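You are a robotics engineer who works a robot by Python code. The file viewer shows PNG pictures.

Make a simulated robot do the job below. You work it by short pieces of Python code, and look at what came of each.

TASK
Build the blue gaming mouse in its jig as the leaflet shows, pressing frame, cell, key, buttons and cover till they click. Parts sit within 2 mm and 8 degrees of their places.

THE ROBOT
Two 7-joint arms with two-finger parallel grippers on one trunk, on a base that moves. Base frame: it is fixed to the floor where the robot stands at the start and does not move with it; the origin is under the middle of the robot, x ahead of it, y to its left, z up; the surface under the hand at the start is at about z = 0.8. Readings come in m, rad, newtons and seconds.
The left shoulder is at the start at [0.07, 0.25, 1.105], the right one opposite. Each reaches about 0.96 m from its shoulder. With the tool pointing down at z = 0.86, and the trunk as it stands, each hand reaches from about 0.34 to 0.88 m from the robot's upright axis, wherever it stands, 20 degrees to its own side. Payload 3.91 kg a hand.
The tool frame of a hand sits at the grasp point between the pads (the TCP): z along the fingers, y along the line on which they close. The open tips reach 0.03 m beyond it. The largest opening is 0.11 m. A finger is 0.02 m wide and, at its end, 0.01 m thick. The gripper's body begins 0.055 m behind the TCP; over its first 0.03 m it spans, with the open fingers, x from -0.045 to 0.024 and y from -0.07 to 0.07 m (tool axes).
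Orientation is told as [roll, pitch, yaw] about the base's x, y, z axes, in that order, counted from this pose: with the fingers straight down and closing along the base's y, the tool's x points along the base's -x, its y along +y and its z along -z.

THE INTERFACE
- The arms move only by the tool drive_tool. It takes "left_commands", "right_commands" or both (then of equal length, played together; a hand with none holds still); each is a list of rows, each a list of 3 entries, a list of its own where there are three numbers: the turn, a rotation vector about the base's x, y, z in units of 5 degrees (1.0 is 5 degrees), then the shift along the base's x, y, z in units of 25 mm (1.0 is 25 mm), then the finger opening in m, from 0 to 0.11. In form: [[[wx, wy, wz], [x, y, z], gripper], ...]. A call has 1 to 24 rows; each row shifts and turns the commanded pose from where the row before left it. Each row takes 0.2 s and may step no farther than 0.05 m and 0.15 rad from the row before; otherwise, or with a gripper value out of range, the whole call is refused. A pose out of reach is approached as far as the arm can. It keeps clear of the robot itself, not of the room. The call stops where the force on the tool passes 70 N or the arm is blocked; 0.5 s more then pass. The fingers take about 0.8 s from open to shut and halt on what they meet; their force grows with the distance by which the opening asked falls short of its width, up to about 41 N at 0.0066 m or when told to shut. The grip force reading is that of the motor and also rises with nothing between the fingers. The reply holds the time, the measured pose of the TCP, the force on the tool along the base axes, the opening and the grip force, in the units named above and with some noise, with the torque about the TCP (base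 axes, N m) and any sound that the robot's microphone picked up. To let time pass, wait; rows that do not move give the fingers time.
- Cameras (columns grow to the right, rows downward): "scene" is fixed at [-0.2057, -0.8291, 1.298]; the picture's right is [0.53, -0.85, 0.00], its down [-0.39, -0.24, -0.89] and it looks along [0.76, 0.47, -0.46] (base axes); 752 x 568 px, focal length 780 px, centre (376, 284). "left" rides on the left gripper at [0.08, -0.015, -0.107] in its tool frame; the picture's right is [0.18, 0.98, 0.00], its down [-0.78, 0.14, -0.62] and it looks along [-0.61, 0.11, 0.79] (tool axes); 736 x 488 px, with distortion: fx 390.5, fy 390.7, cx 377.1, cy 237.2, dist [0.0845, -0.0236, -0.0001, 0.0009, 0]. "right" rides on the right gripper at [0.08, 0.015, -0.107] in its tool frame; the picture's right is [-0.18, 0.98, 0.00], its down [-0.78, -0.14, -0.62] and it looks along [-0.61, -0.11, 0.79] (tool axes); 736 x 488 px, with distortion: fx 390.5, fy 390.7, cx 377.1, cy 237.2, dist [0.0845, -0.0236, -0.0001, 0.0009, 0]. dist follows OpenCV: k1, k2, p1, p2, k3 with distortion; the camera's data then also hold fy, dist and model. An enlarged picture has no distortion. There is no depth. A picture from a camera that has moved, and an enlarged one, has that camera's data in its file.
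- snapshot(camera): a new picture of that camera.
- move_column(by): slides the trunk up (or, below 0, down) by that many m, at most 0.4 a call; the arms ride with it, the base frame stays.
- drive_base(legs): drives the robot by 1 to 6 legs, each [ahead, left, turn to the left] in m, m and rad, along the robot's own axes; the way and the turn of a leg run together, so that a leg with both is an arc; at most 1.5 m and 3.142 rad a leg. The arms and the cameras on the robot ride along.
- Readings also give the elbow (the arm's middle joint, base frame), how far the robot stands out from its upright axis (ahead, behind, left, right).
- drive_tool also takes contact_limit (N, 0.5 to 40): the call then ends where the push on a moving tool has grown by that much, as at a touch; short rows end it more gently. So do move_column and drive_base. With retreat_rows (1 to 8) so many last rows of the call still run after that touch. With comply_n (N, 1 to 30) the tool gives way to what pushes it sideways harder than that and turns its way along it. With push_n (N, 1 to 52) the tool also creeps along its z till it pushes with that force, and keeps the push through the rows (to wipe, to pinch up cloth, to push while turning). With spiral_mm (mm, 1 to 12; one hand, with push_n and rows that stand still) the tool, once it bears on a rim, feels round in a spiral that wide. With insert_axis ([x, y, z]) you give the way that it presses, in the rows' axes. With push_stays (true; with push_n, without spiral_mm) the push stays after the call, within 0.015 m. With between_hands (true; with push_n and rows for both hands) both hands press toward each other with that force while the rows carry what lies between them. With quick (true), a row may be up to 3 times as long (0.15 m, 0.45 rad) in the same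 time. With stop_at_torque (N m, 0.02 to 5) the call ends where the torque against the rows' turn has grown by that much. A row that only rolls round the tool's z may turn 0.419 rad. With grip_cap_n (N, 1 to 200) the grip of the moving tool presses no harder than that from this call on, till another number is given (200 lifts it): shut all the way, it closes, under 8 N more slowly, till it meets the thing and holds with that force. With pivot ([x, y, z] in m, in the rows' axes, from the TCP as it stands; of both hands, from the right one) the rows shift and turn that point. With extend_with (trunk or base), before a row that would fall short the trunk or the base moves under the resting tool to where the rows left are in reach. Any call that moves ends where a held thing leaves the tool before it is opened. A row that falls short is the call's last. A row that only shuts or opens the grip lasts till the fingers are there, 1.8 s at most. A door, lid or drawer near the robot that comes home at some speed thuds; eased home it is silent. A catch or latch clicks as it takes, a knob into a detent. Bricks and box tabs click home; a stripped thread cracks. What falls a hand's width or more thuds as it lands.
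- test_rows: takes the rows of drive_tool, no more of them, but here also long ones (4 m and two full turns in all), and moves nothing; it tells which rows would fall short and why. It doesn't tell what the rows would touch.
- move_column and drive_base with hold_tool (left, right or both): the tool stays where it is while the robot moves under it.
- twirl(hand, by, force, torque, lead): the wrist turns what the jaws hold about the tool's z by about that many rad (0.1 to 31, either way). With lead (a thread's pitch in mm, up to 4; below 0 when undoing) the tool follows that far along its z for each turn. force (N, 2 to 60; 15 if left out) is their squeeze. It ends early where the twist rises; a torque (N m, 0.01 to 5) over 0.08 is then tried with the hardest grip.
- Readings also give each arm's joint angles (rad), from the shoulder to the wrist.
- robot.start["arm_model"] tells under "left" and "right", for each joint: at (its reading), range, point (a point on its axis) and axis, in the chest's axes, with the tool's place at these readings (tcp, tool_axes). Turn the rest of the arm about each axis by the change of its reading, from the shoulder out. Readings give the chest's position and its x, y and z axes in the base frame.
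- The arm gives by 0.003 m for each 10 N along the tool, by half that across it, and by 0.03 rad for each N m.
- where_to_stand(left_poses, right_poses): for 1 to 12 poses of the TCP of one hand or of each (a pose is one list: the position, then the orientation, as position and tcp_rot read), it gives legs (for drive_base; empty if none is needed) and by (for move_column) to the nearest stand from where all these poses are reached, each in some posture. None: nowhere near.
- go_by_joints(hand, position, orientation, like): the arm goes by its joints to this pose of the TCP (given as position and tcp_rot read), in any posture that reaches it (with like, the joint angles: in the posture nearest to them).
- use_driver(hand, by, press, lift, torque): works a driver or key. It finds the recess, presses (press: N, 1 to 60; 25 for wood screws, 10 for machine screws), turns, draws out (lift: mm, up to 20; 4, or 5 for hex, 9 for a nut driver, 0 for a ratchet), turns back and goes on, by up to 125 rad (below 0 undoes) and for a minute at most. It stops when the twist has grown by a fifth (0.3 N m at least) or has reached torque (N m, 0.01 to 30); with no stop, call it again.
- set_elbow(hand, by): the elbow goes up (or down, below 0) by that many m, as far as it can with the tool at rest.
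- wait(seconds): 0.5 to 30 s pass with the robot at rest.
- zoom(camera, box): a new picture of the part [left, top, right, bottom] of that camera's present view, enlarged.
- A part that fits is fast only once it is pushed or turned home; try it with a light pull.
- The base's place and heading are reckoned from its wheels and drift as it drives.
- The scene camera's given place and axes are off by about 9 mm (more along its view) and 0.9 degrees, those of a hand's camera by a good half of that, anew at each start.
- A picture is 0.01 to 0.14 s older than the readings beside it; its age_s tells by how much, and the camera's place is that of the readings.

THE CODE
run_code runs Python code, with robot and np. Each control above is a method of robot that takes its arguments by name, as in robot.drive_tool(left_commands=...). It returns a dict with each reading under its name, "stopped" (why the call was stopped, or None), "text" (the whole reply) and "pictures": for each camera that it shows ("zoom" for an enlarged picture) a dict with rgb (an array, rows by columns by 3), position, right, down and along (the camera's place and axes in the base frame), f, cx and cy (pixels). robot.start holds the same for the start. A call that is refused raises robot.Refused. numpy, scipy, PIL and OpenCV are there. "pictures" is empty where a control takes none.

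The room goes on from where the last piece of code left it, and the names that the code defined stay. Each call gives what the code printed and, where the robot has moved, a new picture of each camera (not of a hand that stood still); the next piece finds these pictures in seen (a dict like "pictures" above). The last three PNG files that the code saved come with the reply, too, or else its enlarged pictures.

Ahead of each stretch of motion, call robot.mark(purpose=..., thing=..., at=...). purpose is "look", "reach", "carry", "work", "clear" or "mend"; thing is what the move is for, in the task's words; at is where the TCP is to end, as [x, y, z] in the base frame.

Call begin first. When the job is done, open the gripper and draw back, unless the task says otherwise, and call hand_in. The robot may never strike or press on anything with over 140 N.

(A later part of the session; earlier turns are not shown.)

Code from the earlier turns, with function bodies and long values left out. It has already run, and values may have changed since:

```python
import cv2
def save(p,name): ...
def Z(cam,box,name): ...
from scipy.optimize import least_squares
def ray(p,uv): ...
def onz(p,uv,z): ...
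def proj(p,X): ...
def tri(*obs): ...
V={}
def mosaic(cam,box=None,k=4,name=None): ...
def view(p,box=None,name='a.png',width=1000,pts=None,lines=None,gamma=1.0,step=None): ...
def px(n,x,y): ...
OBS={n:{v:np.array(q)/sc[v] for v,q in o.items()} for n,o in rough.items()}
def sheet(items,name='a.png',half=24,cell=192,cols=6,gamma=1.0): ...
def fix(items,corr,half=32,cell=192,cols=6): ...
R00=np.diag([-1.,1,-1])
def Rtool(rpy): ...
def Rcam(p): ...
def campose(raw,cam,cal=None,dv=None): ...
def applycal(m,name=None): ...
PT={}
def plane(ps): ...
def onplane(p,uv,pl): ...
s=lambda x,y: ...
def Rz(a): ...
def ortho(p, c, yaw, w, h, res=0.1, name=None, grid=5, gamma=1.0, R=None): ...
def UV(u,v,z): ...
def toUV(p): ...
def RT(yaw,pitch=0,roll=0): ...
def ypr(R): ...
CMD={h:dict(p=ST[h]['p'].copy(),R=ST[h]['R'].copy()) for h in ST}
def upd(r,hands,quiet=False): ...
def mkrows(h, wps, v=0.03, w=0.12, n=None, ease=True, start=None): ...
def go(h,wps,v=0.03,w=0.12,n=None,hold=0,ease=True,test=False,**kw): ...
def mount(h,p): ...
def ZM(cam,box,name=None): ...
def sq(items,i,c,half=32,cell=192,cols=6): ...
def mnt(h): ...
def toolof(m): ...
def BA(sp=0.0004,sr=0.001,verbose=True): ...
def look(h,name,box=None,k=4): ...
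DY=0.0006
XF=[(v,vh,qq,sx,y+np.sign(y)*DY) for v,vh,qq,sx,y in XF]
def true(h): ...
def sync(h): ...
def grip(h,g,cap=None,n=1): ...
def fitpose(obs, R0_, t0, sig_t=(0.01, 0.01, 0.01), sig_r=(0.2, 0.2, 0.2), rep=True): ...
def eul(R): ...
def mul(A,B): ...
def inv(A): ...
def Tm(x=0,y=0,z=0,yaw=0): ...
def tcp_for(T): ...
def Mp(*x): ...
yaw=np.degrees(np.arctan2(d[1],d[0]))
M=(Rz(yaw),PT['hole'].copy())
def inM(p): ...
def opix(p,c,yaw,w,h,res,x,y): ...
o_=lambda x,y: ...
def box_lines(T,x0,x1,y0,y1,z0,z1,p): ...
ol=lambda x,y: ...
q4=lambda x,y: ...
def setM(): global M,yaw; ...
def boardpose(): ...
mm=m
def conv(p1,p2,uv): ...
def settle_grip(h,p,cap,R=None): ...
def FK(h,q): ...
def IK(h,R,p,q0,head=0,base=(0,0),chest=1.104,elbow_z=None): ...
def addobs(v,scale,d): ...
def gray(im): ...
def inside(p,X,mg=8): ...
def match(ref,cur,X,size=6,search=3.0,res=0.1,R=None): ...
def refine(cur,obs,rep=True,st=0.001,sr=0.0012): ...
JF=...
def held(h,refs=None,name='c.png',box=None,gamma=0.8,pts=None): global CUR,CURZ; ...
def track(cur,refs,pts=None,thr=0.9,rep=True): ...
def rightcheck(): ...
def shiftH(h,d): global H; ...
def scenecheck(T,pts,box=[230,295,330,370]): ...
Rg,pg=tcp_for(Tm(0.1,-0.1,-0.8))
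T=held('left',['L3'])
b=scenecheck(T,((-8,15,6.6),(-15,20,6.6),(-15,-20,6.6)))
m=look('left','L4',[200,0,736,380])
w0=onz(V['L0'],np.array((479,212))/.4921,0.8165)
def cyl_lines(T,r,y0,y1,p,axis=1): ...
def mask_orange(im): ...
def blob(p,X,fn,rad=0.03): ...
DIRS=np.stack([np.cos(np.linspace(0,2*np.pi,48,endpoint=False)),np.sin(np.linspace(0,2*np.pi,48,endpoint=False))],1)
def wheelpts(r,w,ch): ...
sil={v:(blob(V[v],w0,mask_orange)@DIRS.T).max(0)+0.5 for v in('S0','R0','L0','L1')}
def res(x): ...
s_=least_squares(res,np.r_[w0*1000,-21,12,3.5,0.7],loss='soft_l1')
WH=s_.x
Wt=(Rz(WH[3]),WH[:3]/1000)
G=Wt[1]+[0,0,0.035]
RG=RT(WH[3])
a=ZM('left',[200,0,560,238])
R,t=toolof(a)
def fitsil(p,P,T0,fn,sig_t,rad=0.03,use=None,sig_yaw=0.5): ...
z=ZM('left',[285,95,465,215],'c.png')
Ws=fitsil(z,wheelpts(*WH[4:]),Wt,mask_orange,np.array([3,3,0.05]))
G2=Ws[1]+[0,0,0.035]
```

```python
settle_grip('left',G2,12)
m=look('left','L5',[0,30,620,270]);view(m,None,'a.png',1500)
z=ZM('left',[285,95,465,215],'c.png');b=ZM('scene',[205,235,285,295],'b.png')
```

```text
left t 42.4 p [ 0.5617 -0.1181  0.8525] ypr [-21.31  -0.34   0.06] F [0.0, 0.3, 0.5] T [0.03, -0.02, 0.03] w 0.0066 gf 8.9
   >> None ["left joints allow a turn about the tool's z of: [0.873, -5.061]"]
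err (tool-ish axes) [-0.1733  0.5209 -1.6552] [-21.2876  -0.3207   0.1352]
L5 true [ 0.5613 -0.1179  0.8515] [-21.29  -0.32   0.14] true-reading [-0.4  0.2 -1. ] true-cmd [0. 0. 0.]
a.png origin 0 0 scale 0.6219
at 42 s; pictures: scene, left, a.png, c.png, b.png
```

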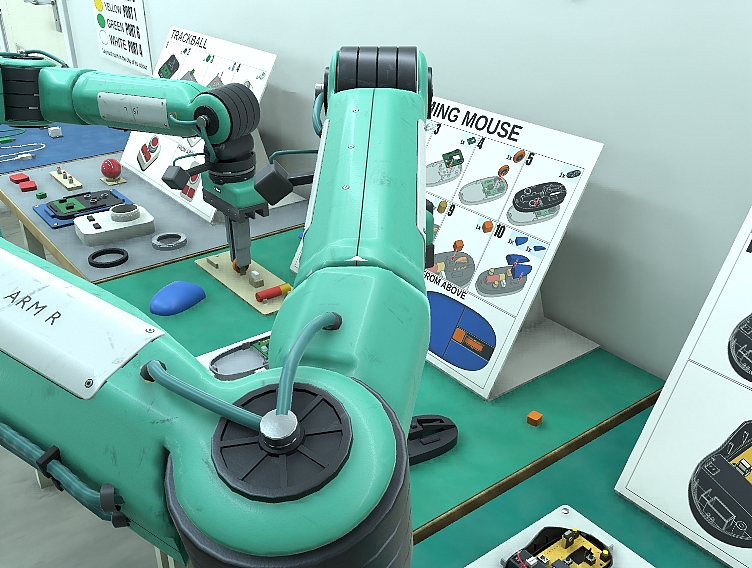

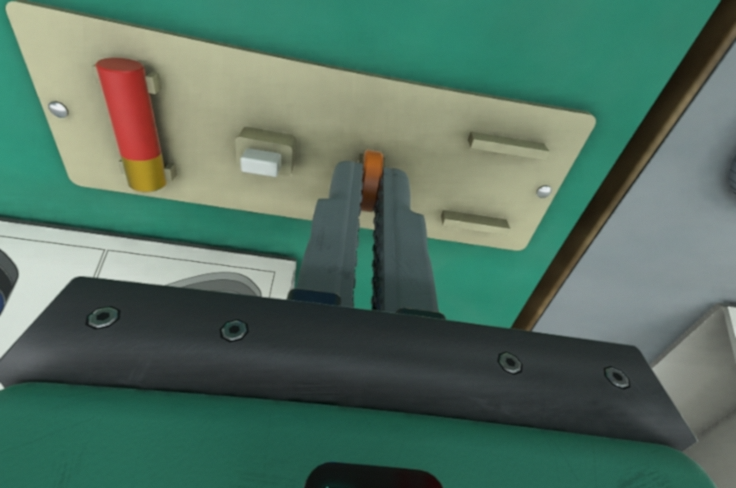

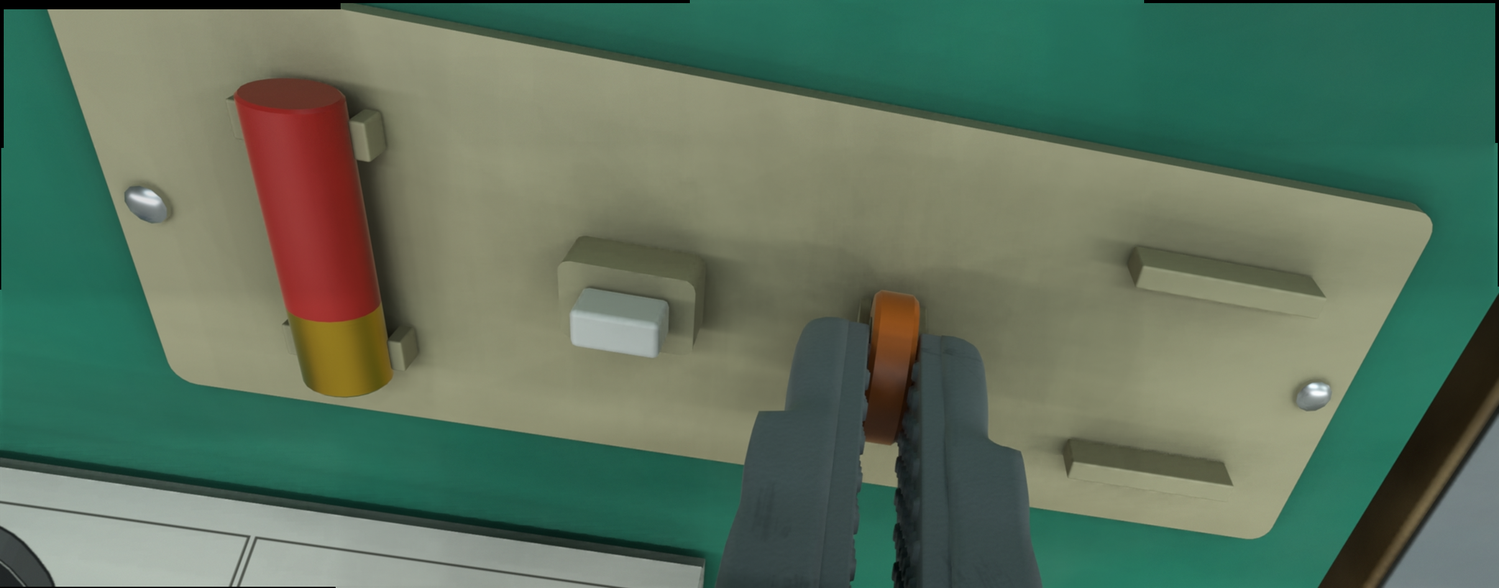

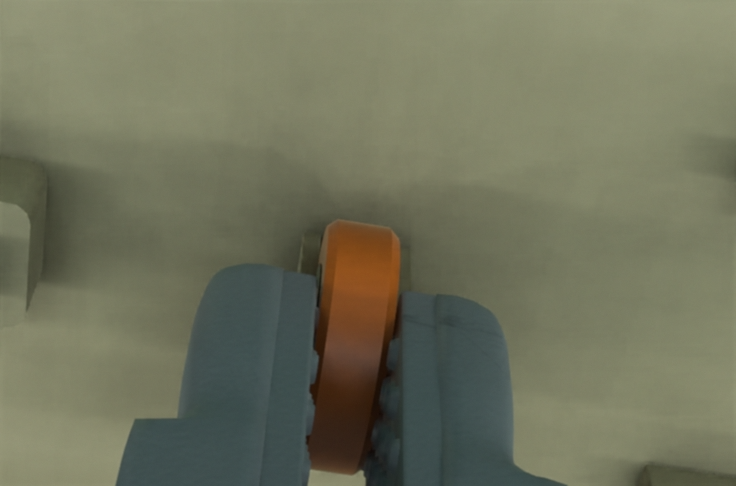

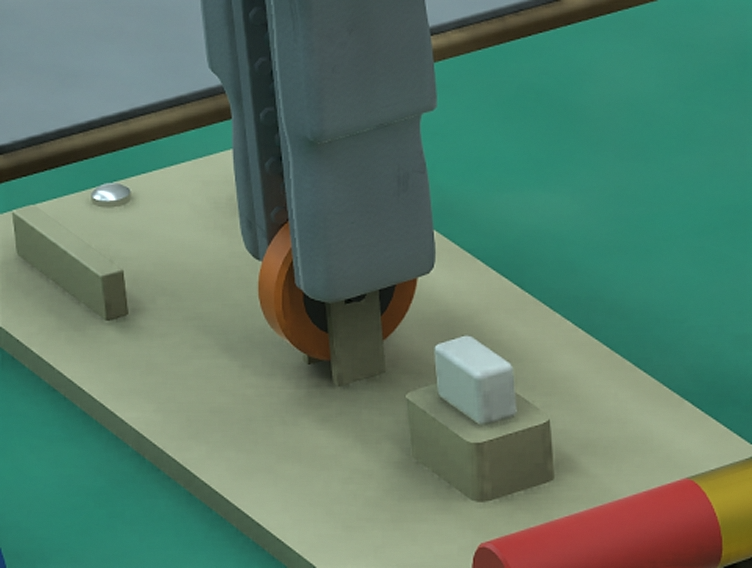

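```python
V['S5']=b
addobs('L5',.6219,dict(trayscrR=(148,204),trayscrL=(1314,395),dongle=(615,335),linebot=(253,537)))
OBS['trayscrL']['S5']=np.array((111.,194.5));OBS['trayscrL']['L1']=conv(mm,V['L1'],np.array((868,302))/.6604)
XF+=[('S5','L5',np.array((296.,288.)),1,-.0033-DY)]
BA(sp=0.0008,sr=0.0012);setM();print(M[1],yaw)
z.update({k:V['L5'][k] for k in('position','right','down','along')})
s_=least_squares(res,WH,loss='soft_l1');WH=s_.x;Wt=(Rz(WH[3]),WH[:3]/1000);print(WH)
Ws=fitsil(z,wheelpts(*WH[4:]),Wt,mask_orange,np.array([1,1,0.05]),use=DIRS[:,1]<-0.5)
H=mul(inv(toolof(z)),Ws);print('in hand',H[1]*1000,eul(R00@H[0]))
```

```text
L0 27 rms 0.28 []
L1 16 rms 0.18 []
L2 4 rms 0.58 []
L3 6 rms 0.43 []
L5 4 rms 0.34 []
R0 20 rms 0.34 []
R1 4 rms 0.15 []
R2 2 rms 0.14 []
R3 8 rms 0.19 []
R4 4 rms 0.51 []
R5 5 rms 0.21 []
S0 47 rms 0.30 []
S5 1 rms 0.54 []
xf S1 R1 [0.  0.1]
xf S1 R1 [ 1.2 -0.6]
xf S1 R1 [ 0.3 -0.1]
xf S2 R2 [-1.3  0.7]
xf S2 R2 [ 0.1 -0. ]
xf S2 R2 [-1.2  0. ]
xf S5 L5 [ 0.  -2.6]
scene [12.1 -5.9  7.4  2.2  0.2 -6.8] +- [2.  1.6 1.8 1.6 1.9 1.3]
left [-6.9 -9.8 -5.5  5.6 -0.6 -1.4] +- [2.8 1.9 1.2 0.4 0.6 0.5]
right [ 3.1 -5.   6.8 -1.1  1.6  4.2] +- [2.2 1.7 1.2 0.3 0.5 0.5]
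finger [0.0096 0.0301]
L0 [ 0.23  0.09  0.08  0.09  0.01 -0.6 ]
L1 [ 0.4  -0.6  -0.56  0.93 -0.58  0.12]
L2 [-0.62  0.66 -0.35 -1.04 -0.35  0.03]
L3 [ 0.26  0.12 -0.03 -0.39  0.49 -0.85]
L5 [-0.88  0.08  1.03 -0.8  -0.11  0.38]
R0 [-0.17 -0.08  0.19  0.02 -0.38  0.42]
R1 [-0.08 -0.08  0.19 -0.07  0.71  0.21]
R2 [ 0.04  0.09  0.15 -0.   -0.07  0.02]
R3 [ 0.24  0.26  0.1   0.07 -0.09  0.05]
R4 [ 1.32 -0.48 -1.57  0.76  0.9  -0.19]
R5 [-0.38 -0.21  0.6   0.43 -0.34  0.27]
hole [ 0.4069 -0.2968  0.8069] +- [0.4563 0.4508 0.8277]
[ 0.4069 -0.2968  0.8069] -21.215426458622563
[ 560.0472 -117.5719  818.6749  -21.2307   12.3367    3.4884    0.7703]
sil shift [ 0.51 -0.31  0.    0.08] res 0.36
in hand [ 0.251   0.131  33.2045] [ 0.07  0.34 -0.09]
at 42 s; pictures: none, as the robot has not moved
```

```python
R,t=toolof(V['L5']);CMD['left']=dict(p=t,R=R)
Rg,pg=tcp_for(Tm(19,0,18.5));print(pg,ypr(Rg))
robot.mark(purpose='carry',thing='wheel',at=pg.tolist())
r=go('left',[(t+[0,0,0.02],None,None,0.011),(t+UV(-0.005,-0.02,0.04),None,None,0.02),(pg+UV(0.005,0.025,0.033),Rg,None),(pg+[0,0,0.025],None,None,0.018),(pg+[0,0,0.018],None,None,0.008)],v=0.035,hold=2)
T=held('left',['L3'])
```

```text
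[ 0.4246 -0.3039  0.8586] [-21.2898  -0.3349   0.0867]
left t 45.5 p [ 0.4244 -0.3015  0.876 ] ypr [-21.31  -0.23   0.17] F [0.2, 0.9, 0.1] T [0.01, 0.04, 0.0] w 0.0066 gf 8.4
   >> None ['left_mean force: [0.01, 0.27, 0.04]', 'right_mean force: [-0.15, 0.17, 0.03]', "left joints allow a turn about the tool's z of: [1.222, -4.887]"]
refine n 5 corr [ 0.12  0.06 -0.37 -0.69  0.04  0.06] maxres 1.3
held part in M: picture [17.19  0.92 37.17] [0.01 0.13 0.11]  reported [17.86  1.15 37.12]
c.png origin 0 0 scale 1.4946
at 46 s; pictures: scene, left, c.png
```

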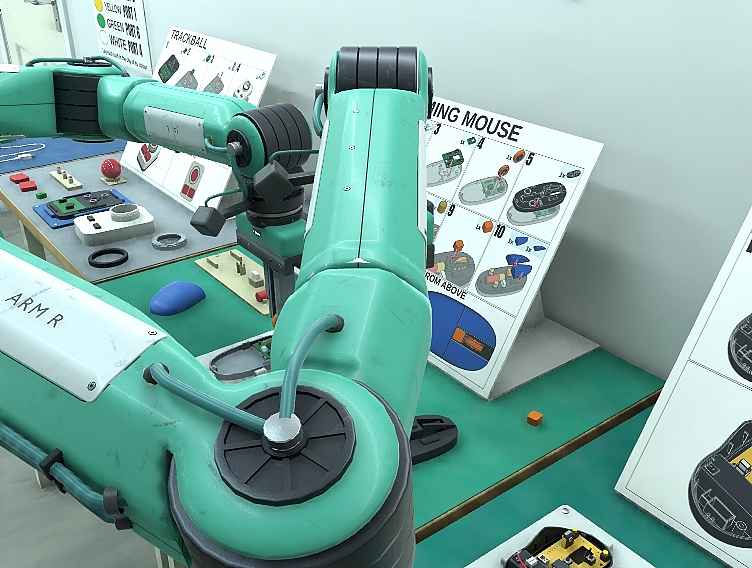

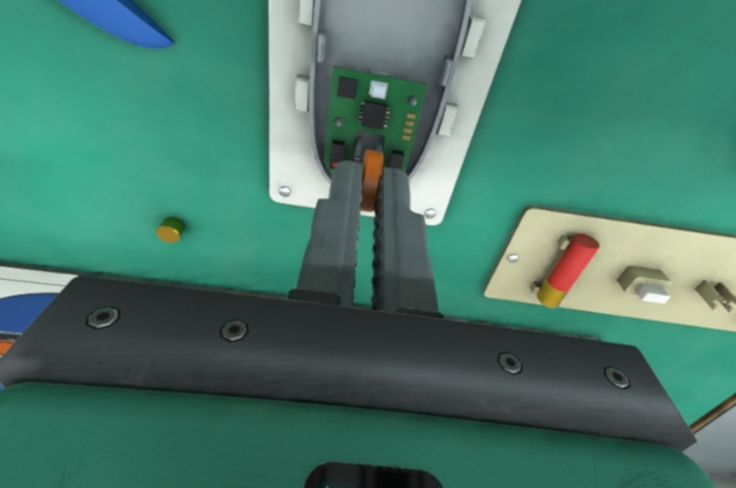

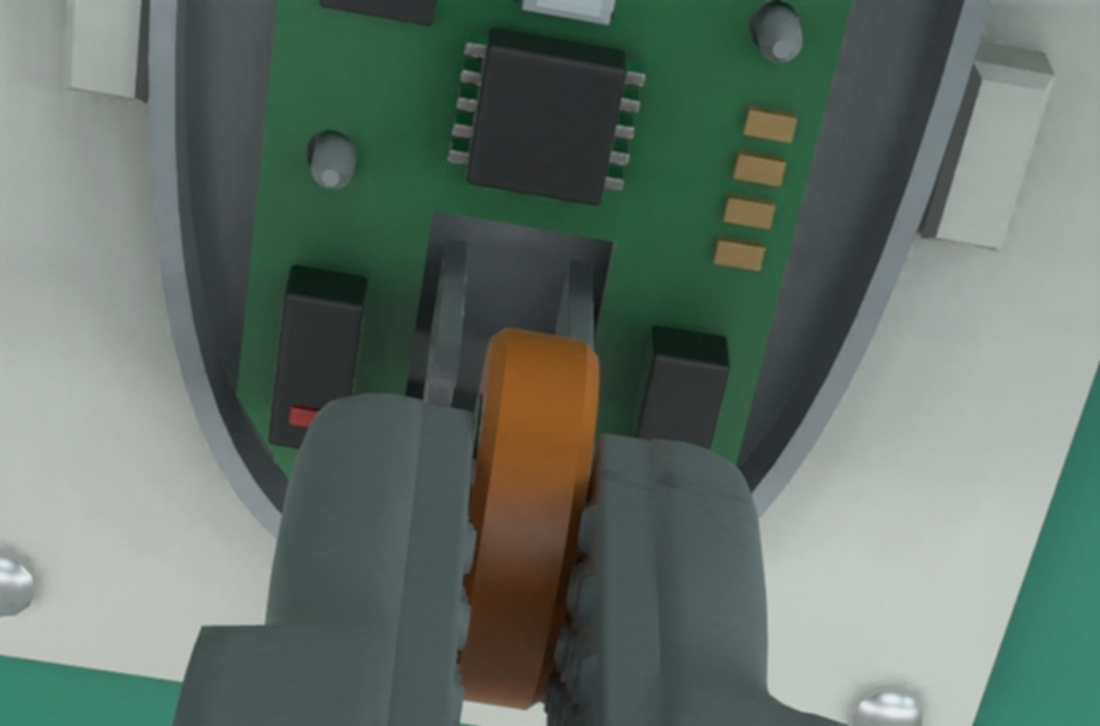

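```python
for n,qq in(('pinL',(789,46)),('pinR',(330,178))): print(n,inM(onz(CURZ,px('c',*qq),PT[n][2]))-inM(PT[n]))
m=look('left','L6',[130,0,736,330]);track(m,['L3'],[Mp(*x) for x in JF]+[PT['trayscrR'],PT['dongle']+[0,0.006,0],PT['dongle']-[0,0.006,0],PT['w1']+[0.004,0,0]])
Rg,pg=tcp_for(Tm(18.8,0,33))
r=go('left',[(pg,None,None)],n=2,hold=2,contact_limit=4)
T=held('left',['L6'])
```

```text
pinL [-0.7447  0.3724  0.    ]
pinR [-0.2374 -0.3318  0.    ]
L6 true [ 0.424  -0.3024  0.8772] [-21.26  -0.21   0.19] true-reading [-0.4 -0.9  1.2] true-cmd [ 0.7 -0.  -0.1]
refine n 8 corr [-0.23  0.36 -0.42 -0.59  0.09 -0.06] maxres 1.2
left t 46.7 p [ 0.4259 -0.3043  0.8734] ypr [-21.31  -0.23   0.17] F [-0.3, 0.5, -0.7] T [-0.03, 0.01, 0.01] w 0.0066 gf 8.5
   >> None ['left_mean force: [-0.1, -0.06, 0.26]', 'right_mean force: [-0.27, -0.33, -0.15]', "left joints allow a turn about the tool's z of: [1.222, -4.887]"]
refine n 10 corr [-0.16 -0.2  -0.16 -0.12  1.26  0.15] maxres 0.8
held part in M: picture [19.13 -1.27 33.69] [0.03 0.12 0.11]  reported [19.66 -2.38 33.51]
c.png origin 0 0 scale 1.4946
at 47 s; pictures: scene, left, c.png
```

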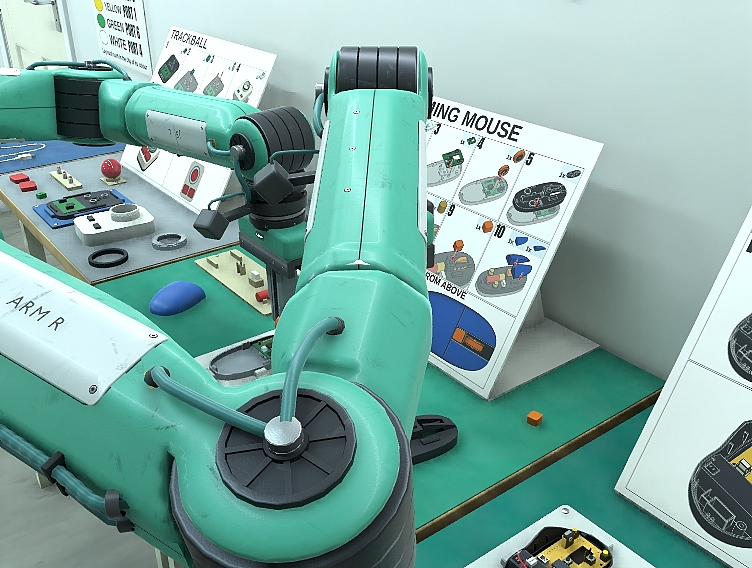

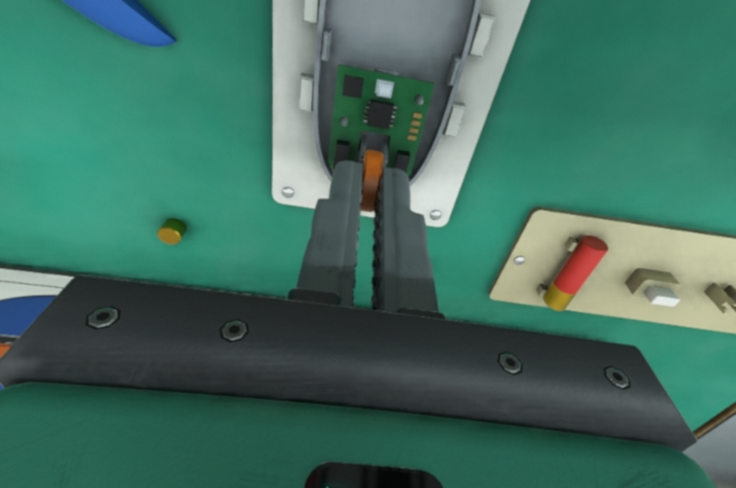

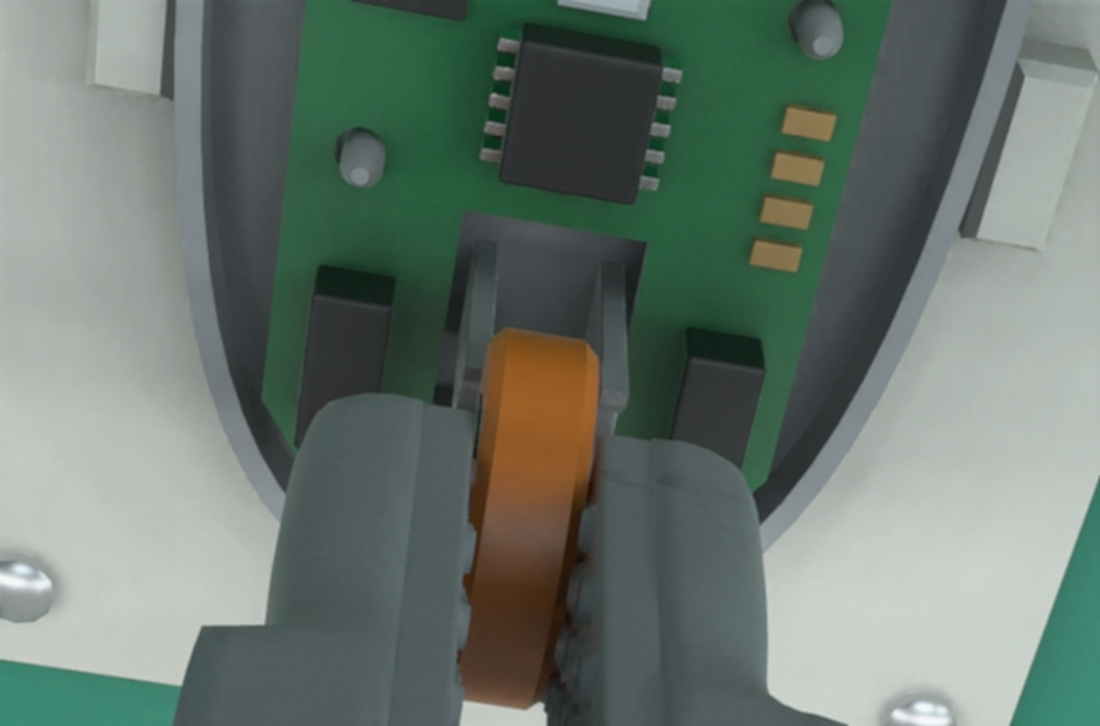

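```python
Rg,p1=tcp_for(Tm(18.8,-0.2,33));Rg,p2=tcp_for(Tm(18.7,-0.2,23.5))
r=go('left',[(p1,None,None,0.0012),(p2,None,None,0.003)],ease=False,hold=2,contact_limit=4)
T=held('left',['L6'])
```

```text
left t 48.3 p [ 0.4245 -0.3034  0.8628] ypr [-21.31  -0.23   0.17] F [-0.1, 0.0, -0.8] T [-0.02, 0.01, 0.01] w 0.0066 gf 8.7
   >> None ['left_mean force: [0.2, 0.02, 0.09]', 'right_mean force: [0.32, 0.1, -0.05]', "left joints allow a turn about the tool's z of: [1.222, -4.887]"]
refine n 9 corr [ 0.37 -0.07 -0.57 -0.38  0.53  0.77] maxres 1.0
held part in M: picture [18.08  0.28 23.29] [0.   0.12 0.07]  reported [18.63 -0.07 22.52]
c.png origin 0 0 scale 1.4946
at 48 s; pictures: scene, left, c.png
```

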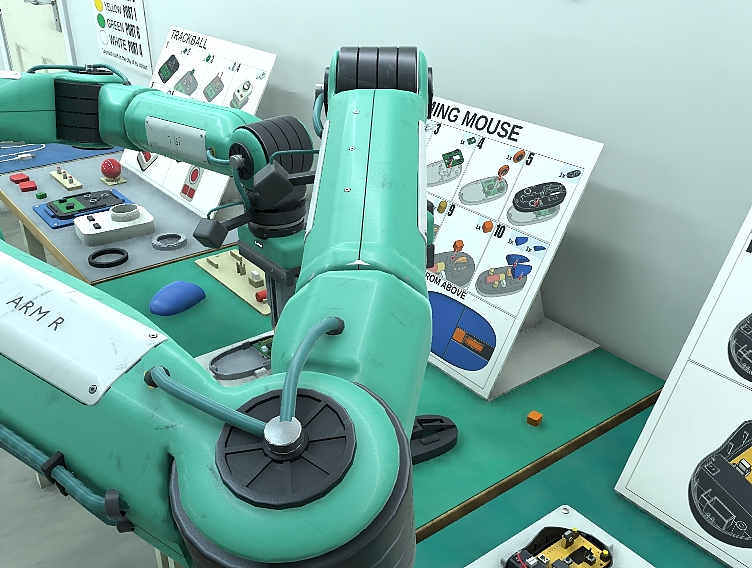

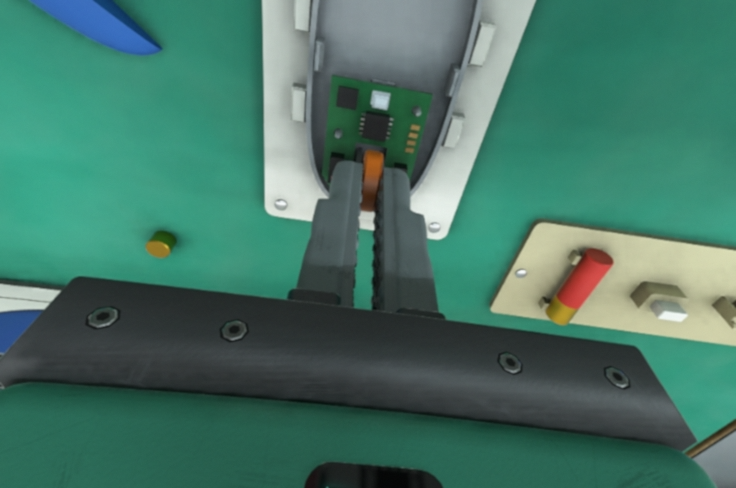

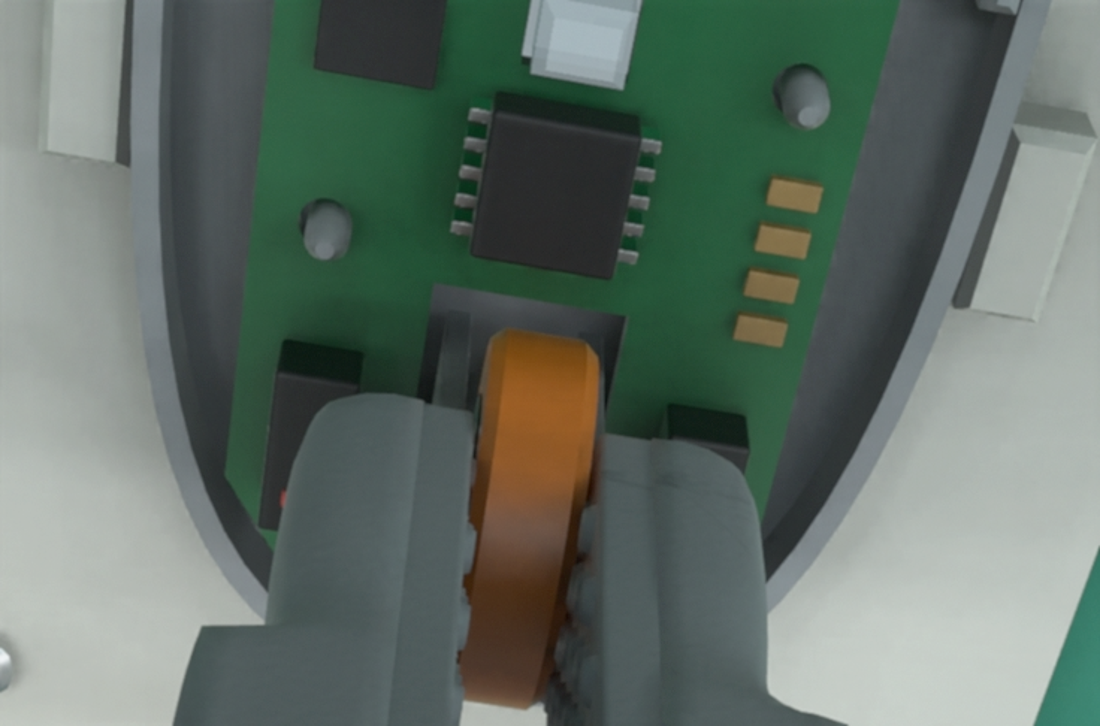

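```python
Rg,p2=tcp_for(Tm(18.6,0.15,17.6))
r=go('left',[(p2,None,None)],n=3,hold=2,contact_limit=3.5)
T=held('left',['L6'])
```

```text
left t 49.6 p [ 0.424  -0.3034  0.8582] ypr [-21.31  -0.23   0.17] F [0.1, 0.0, 0.6] T [-0.01, -0.03, 0.01] w 0.0066 gf 9.0
   >> stopped in row 4 (left hand): the force on the tool changed by as much as was asked; the commanded pose now lies on the row's line, as far along as the tool got ["left joints allow a turn about the tool's z of: [1.222, -4.887]", "stopped in row 4 (left hand): the force on the tool changed by as much as was asked; the commanded pose now lies on the row's line, as far along as the tool got"]
refine n 9 corr [ 0.42 -0.1  -0.08  0.59  0.05  0.33] maxres 2.1
held part in M: picture [19.31 -0.47 19.29] [0.01 0.14 0.02]  reported [18.79 -0.79 18.97]
c.png origin 0 0 scale 1.4946
at 50 s; pictures: scene, left, c.png
```

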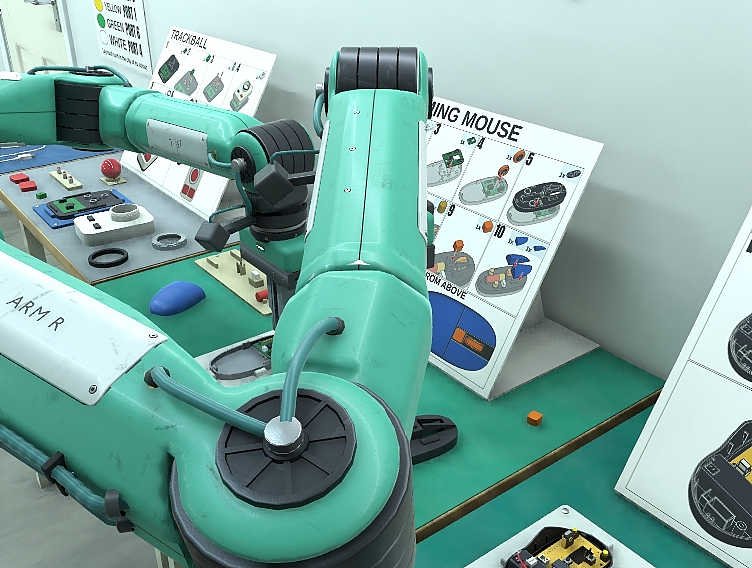

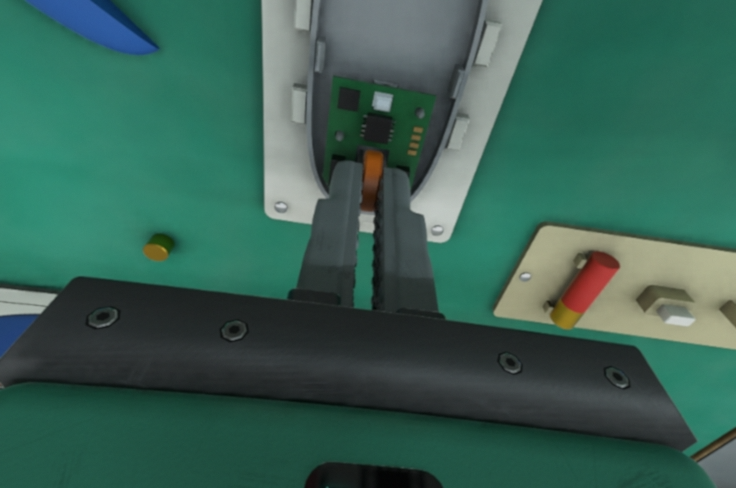

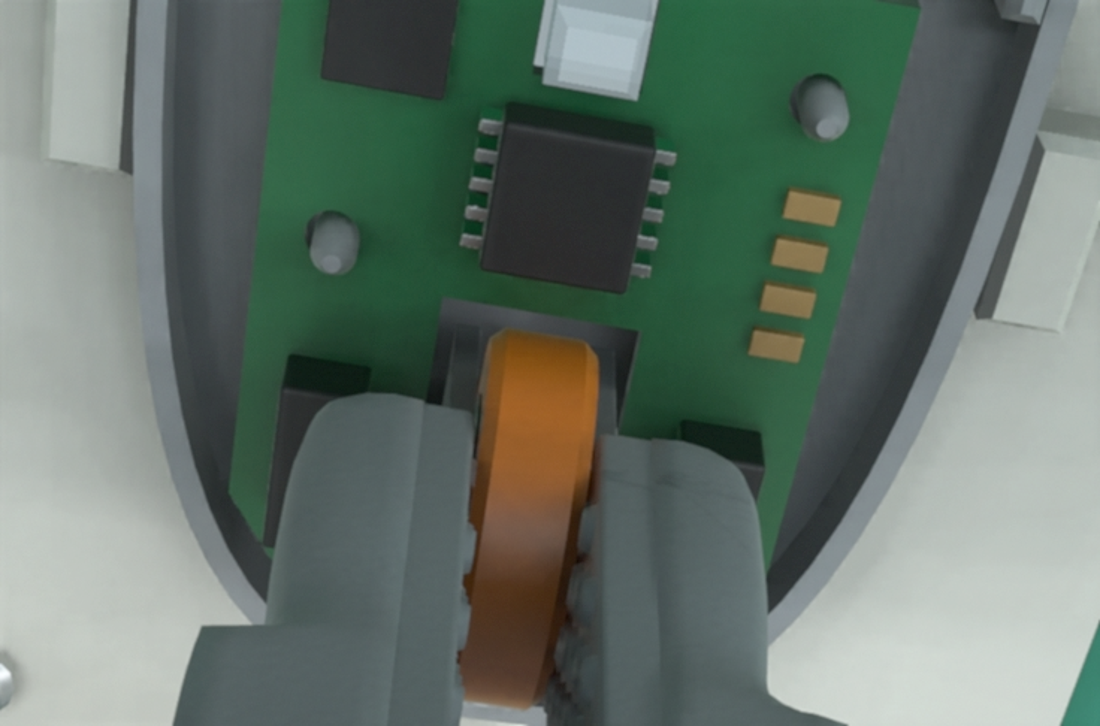

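```python
robot.mark(purpose='clear',thing='wheel',at=(CMD['left']['p']+[0,0,0.02]).tolist())
grip('left',0.02)
T=held('left',['L6'])
Ws=fitsil(CURZ,wheelpts(*WH[4:]),mul(M,Tm(19,0,18.5)),mask_orange,np.array([2,2,0.05]));print(inM(Ws[1]))
ortho(V['L5'],PT['dongle'],-21.2,36,30,0.04,'a.png',grid=2,gamma=1.3)
DG=(Rz(-21.2),PT['dongle'].copy());print(DG[1])
view(V['S5'],[380,310,580,520],'b.png',1000,lines=box_lines(DG,-3.25,3.25,-7.25,7.25,-9,0,V['S5']))
```

```text
left t 50.2 p [ 0.4239 -0.303   0.858 ] ypr [-21.37  -0.11   0.23] F [-0.4, 0.7, -0.4] T [-0.02, 0.0, 0.0] w 0.0197 gf 0.0
   >> None ['left_mean force: [0.06, -0.25, 0.6]', 'right_mean force: [-0.02, -0.24, -0.21]', "left joints allow a turn about the tool's z of: [1.222, -4.887]"]
refine n 9 corr [ 0.32 -0.16 -0.27  0.46  0.28  0.3 ] maxres 1.1
held part in M: picture [18.79 -0.04 19.19] [0.01 0.21 0.07]  reported [18.45 -0.49 18.88]
c.png origin 0 0 scale 1.4946
sil shift [ 0.3  -0.42 -0.03  0.37] res 1.03
[19.434  -0.2804 18.4692]
[ 0.5443 -0.1585  0.8221]
b.png origin 380 310 scale 3.8095
at 50 s; pictures: scene, left, c.png, a.png, b.png
```

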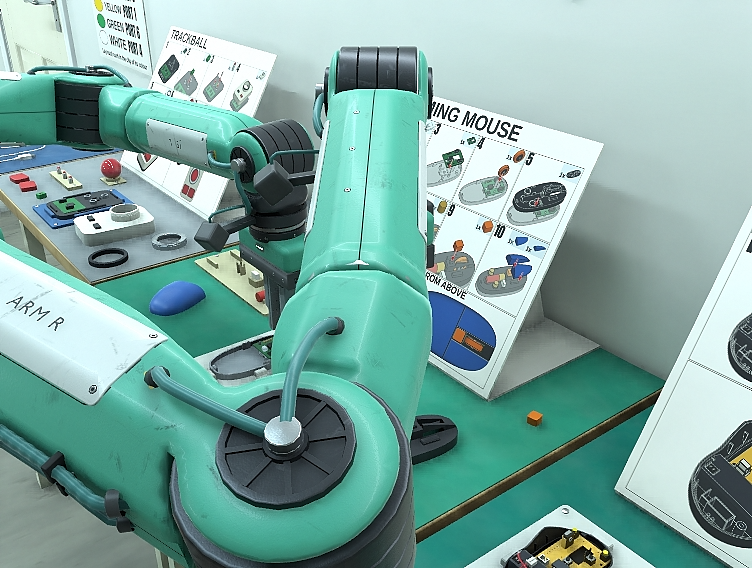

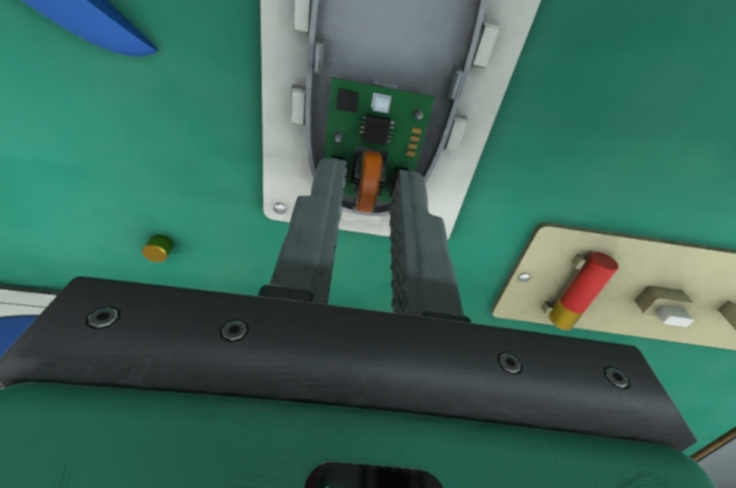

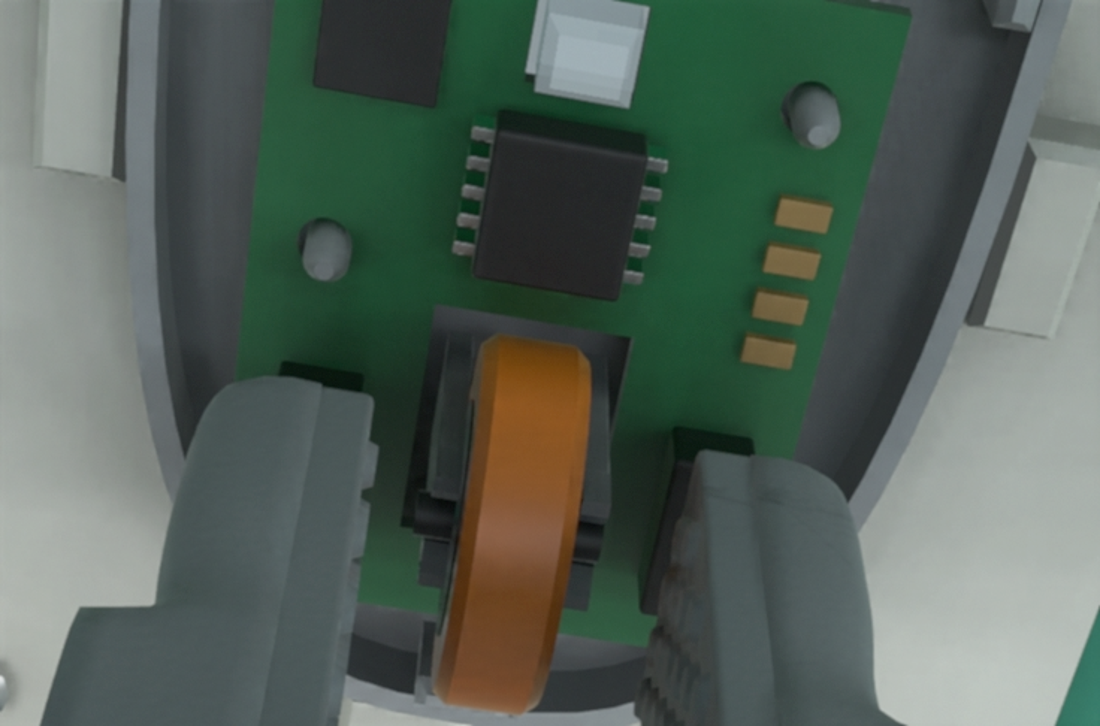

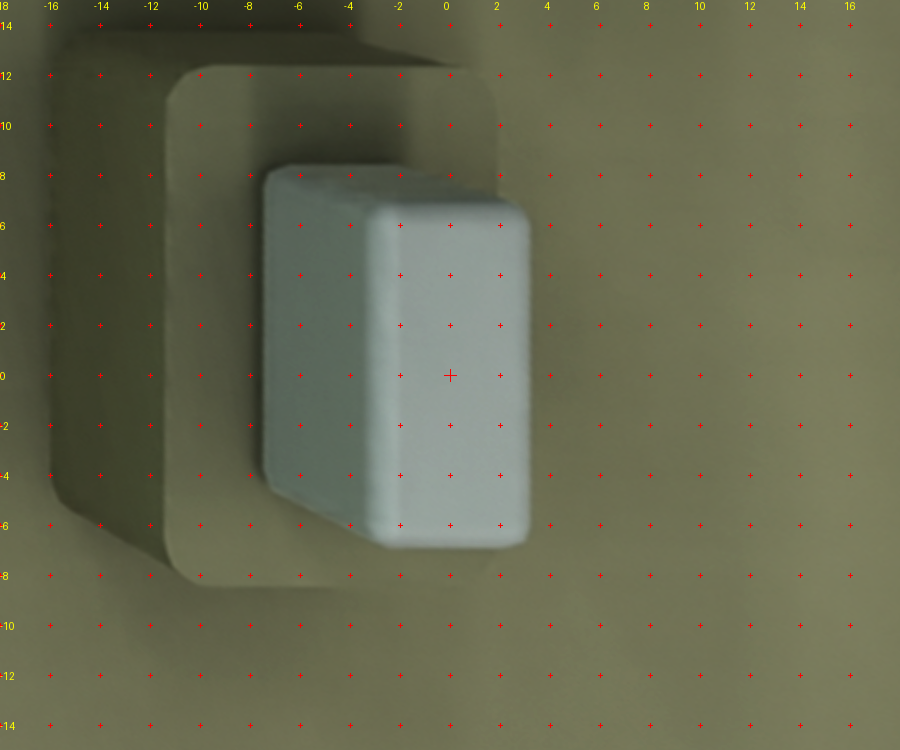

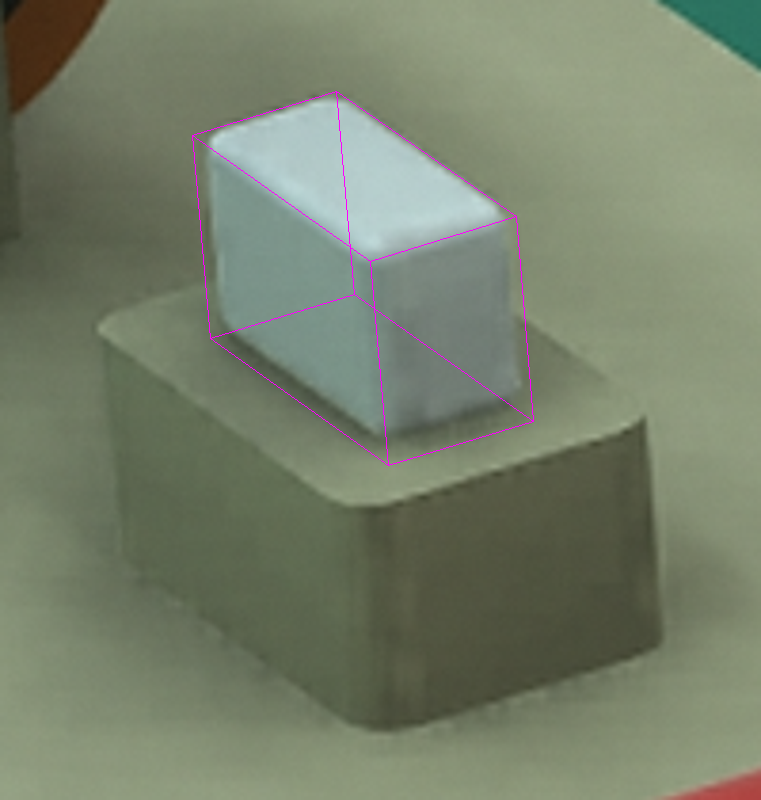

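```python
t=CMD['left']['p'];GD=DG[1]+DG[0]@[-0.002,0,0.03-0.0045]
robot.mark(purpose='reach',thing='receiver',at=GD.tolist())
r=go('left',[(t+[0,0,0.016],None,None,0.011),(t+UV(0.008,0.03,0.024),None,0.023,0.025),(GD+UV(-0.005,-0.02,0.025),RT(-21.2),0.025),(GD+[0,0,0.012],None,None,0.015),(GD+[0,0,0.0007],None,None,0.008)],v=0.035,hold=2)
R,t=sync('left');print((t-GD)*1000)
FC=PT['plus']+Rz(-32.8)@[-0.0015,-0.014,0]
ortho(V['R5'],FC,-32.8,140,70,0.1,'a.png',gamma=0.6)
ortho(V['R0'],FC+Rz(-32.8)@[0.03,0,0],-32.8,80,70,0.08,'b.png',gamma=0.6)
```

```text
left t 52.8 p [ 0.5439 -0.1586  0.8463] ypr [-21.37   0.     0.23] F [-0.3, 0.7, -0.2] T [0.01, 0.0, 0.0] w 0.0255 gf 0.0
   >> None ['left_mean force: [-0.38, 0.2, -0.18]', 'right_mean force: [-0.04, -0.17, -0.41]', "left joints allow a turn about the tool's z of: [1.047, -5.061]"]
[ 2.7214 -0.3725 -0.2693]
at 53 s; pictures: scene, left, a.png, b.png
```

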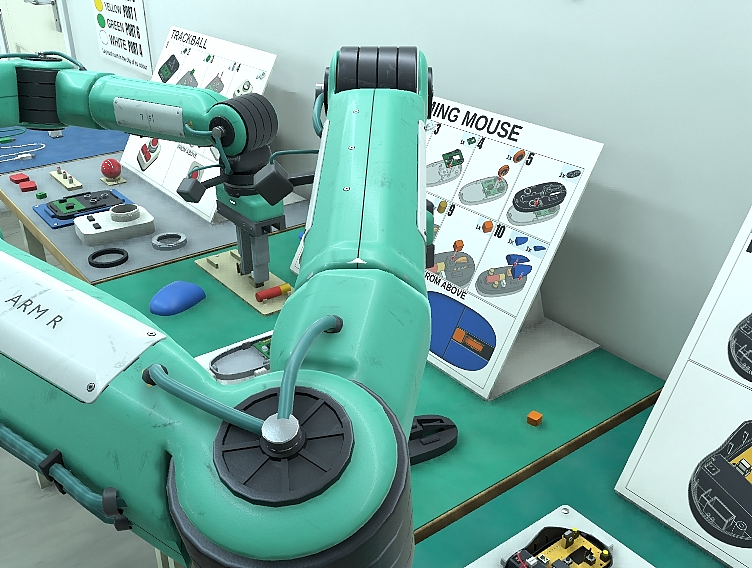

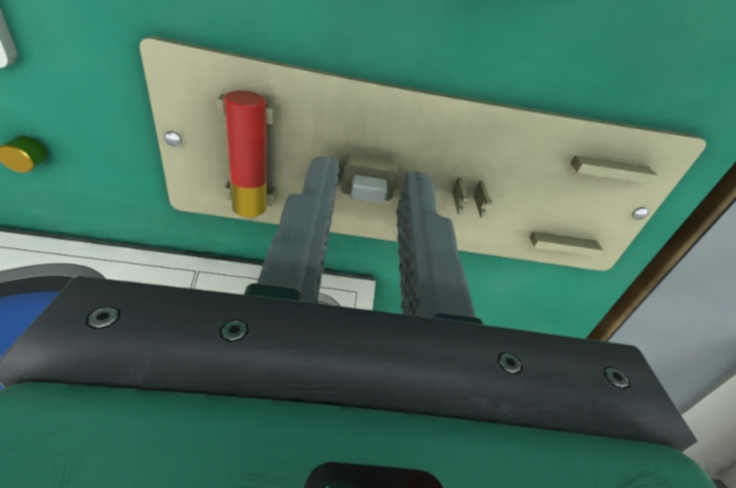

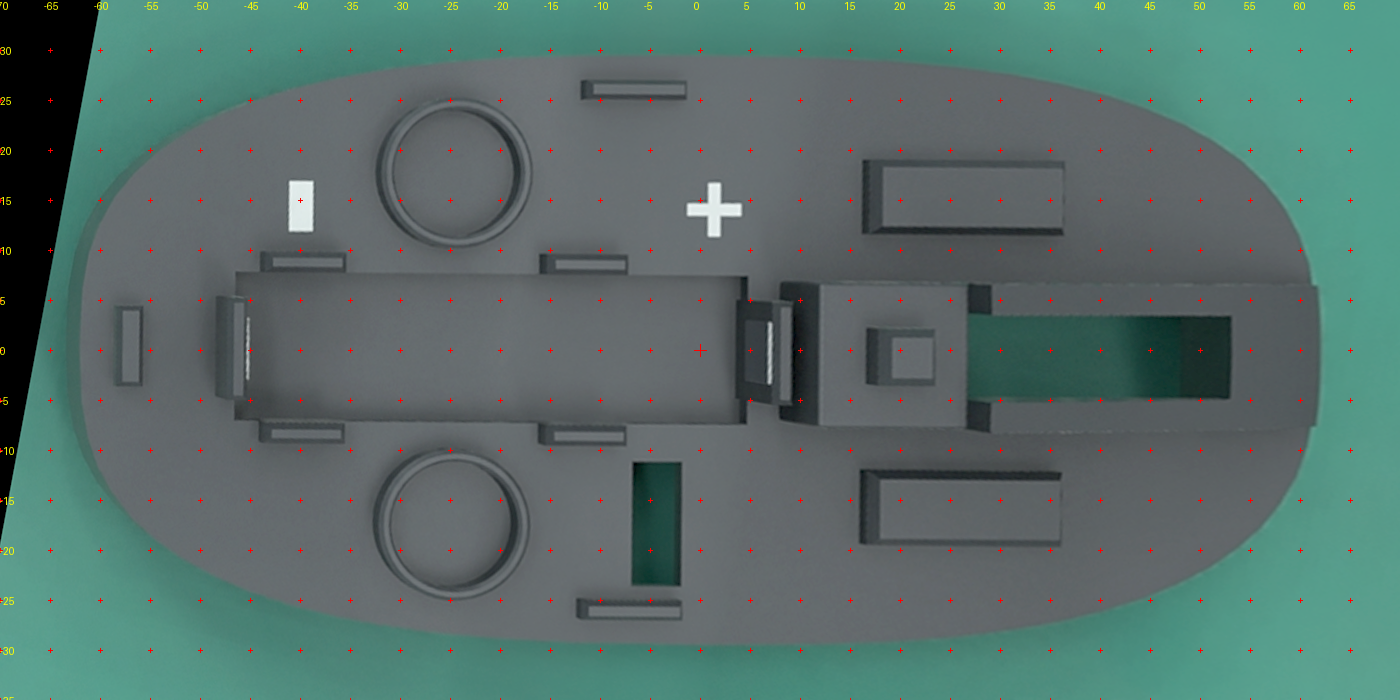

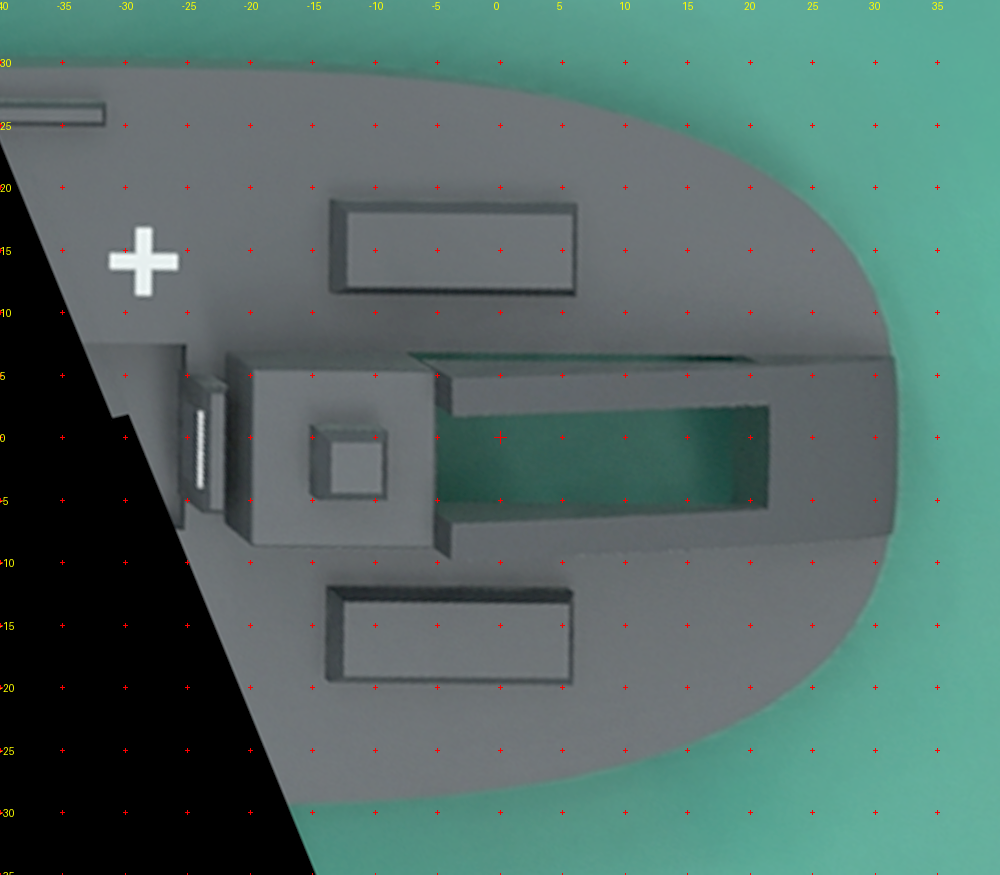

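```python
F0=(Rz(-33.15),FC+Rz(-32.8)@[-0.0004,0.00005,0]);print(F0[1],PT['lensBot'])
G=F0[1]+[0,0,0.03-0.008];RG=RT(-33.15)
R,t=toolof(V['R5']);CMD['right']=dict(p=t,R=R)
robot.mark(purpose='reach',thing='frame',at=G.tolist())
def reach_ok(h,wps,**k):
    rows,_=mkrows(h,wps,**k);tx=robot.test_rows(**{h+'_commands':rows[:24]})['text']
    assert 'every row is in reach' in tx,tx
wps=[(G+[0,0,0.035],RG,0.074),(G+[0,0,0.0005],None,None,0.015)]
reach_ok('right',wps)
r=go('right',wps,hold=2);print(r['right_elbow'])
FF=[(1.9,14,0),(-39.5,14.2,0),(-3.85,-11.2,0),(-3.85,-23.6,0),(16.6,19,1),(16.6,-19,1),(36,19,1),(36,-19,1),(-57,4,1),(-57,-4,1),(-11.5,26,1),(-11.5,-26,1),(-1.5,26,1),(-43.5,8.5,1.5),(-43.5,-8.5,1.5)]
def Fp(F,X): return F[1]+F[0]@np.array(X)/1000
a=ZM('right',[200,0,560,238]);print(track(a,['R5'],[Fp(F0,X) for X in FF],thr=0.85));R,t=toolof(a);CMD['right']=dict(p=t,R=R);print(F0[0].T@(t-G)*1000,ypr(R));view(a,None,'a.png',1100,gamma=0.6)
```

```text
[ 0.3363 -0.5171  0.8113] [ 0.5444 -0.6414  0.8   ]
right t 54.7 p [ 0.3356 -0.5149  0.8345] ypr [-33.     0.06   0.11] F [0.8, -0.2, -0.1] T [-0.01, 0.0, 0.0] w 0.0755 gf 0.2
   >> None ['left_mean force: [-0.13, -0.02, 0.59]', 'right_mean force: [0.53, -0.1, -0.2]', "right joints allow a turn about the tool's z of: [5.236, -0.873]"]
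[-0.0122, -0.65, 1.0293]
refine n 8 corr [-0.46 -0.22  1.13  1.04 -0.56 -0.52] maxres 1.5
[(np.float32(-0.91), np.float32(0.04)), (np.float32(-1.02), np.float32(0.17)), (np.float32(-1.03), np.float32(-0.0)), (np.float32(-1.15), np.float32(-0.1)), (np.float32(-1.13), np.float32(0.15)), (np.float32(-1.18), np.float32(0.02)), (np.float32(-1.11), np.float32(0.17)), (np.float32(-1.2), np.float32(-0.03))]
[-0.4344  1.297   0.5291] [-33.0805   0.1045   0.1192]
a.png origin 0 0 scale 1.4946
at 55 s; pictures: scene, right, a.png
```

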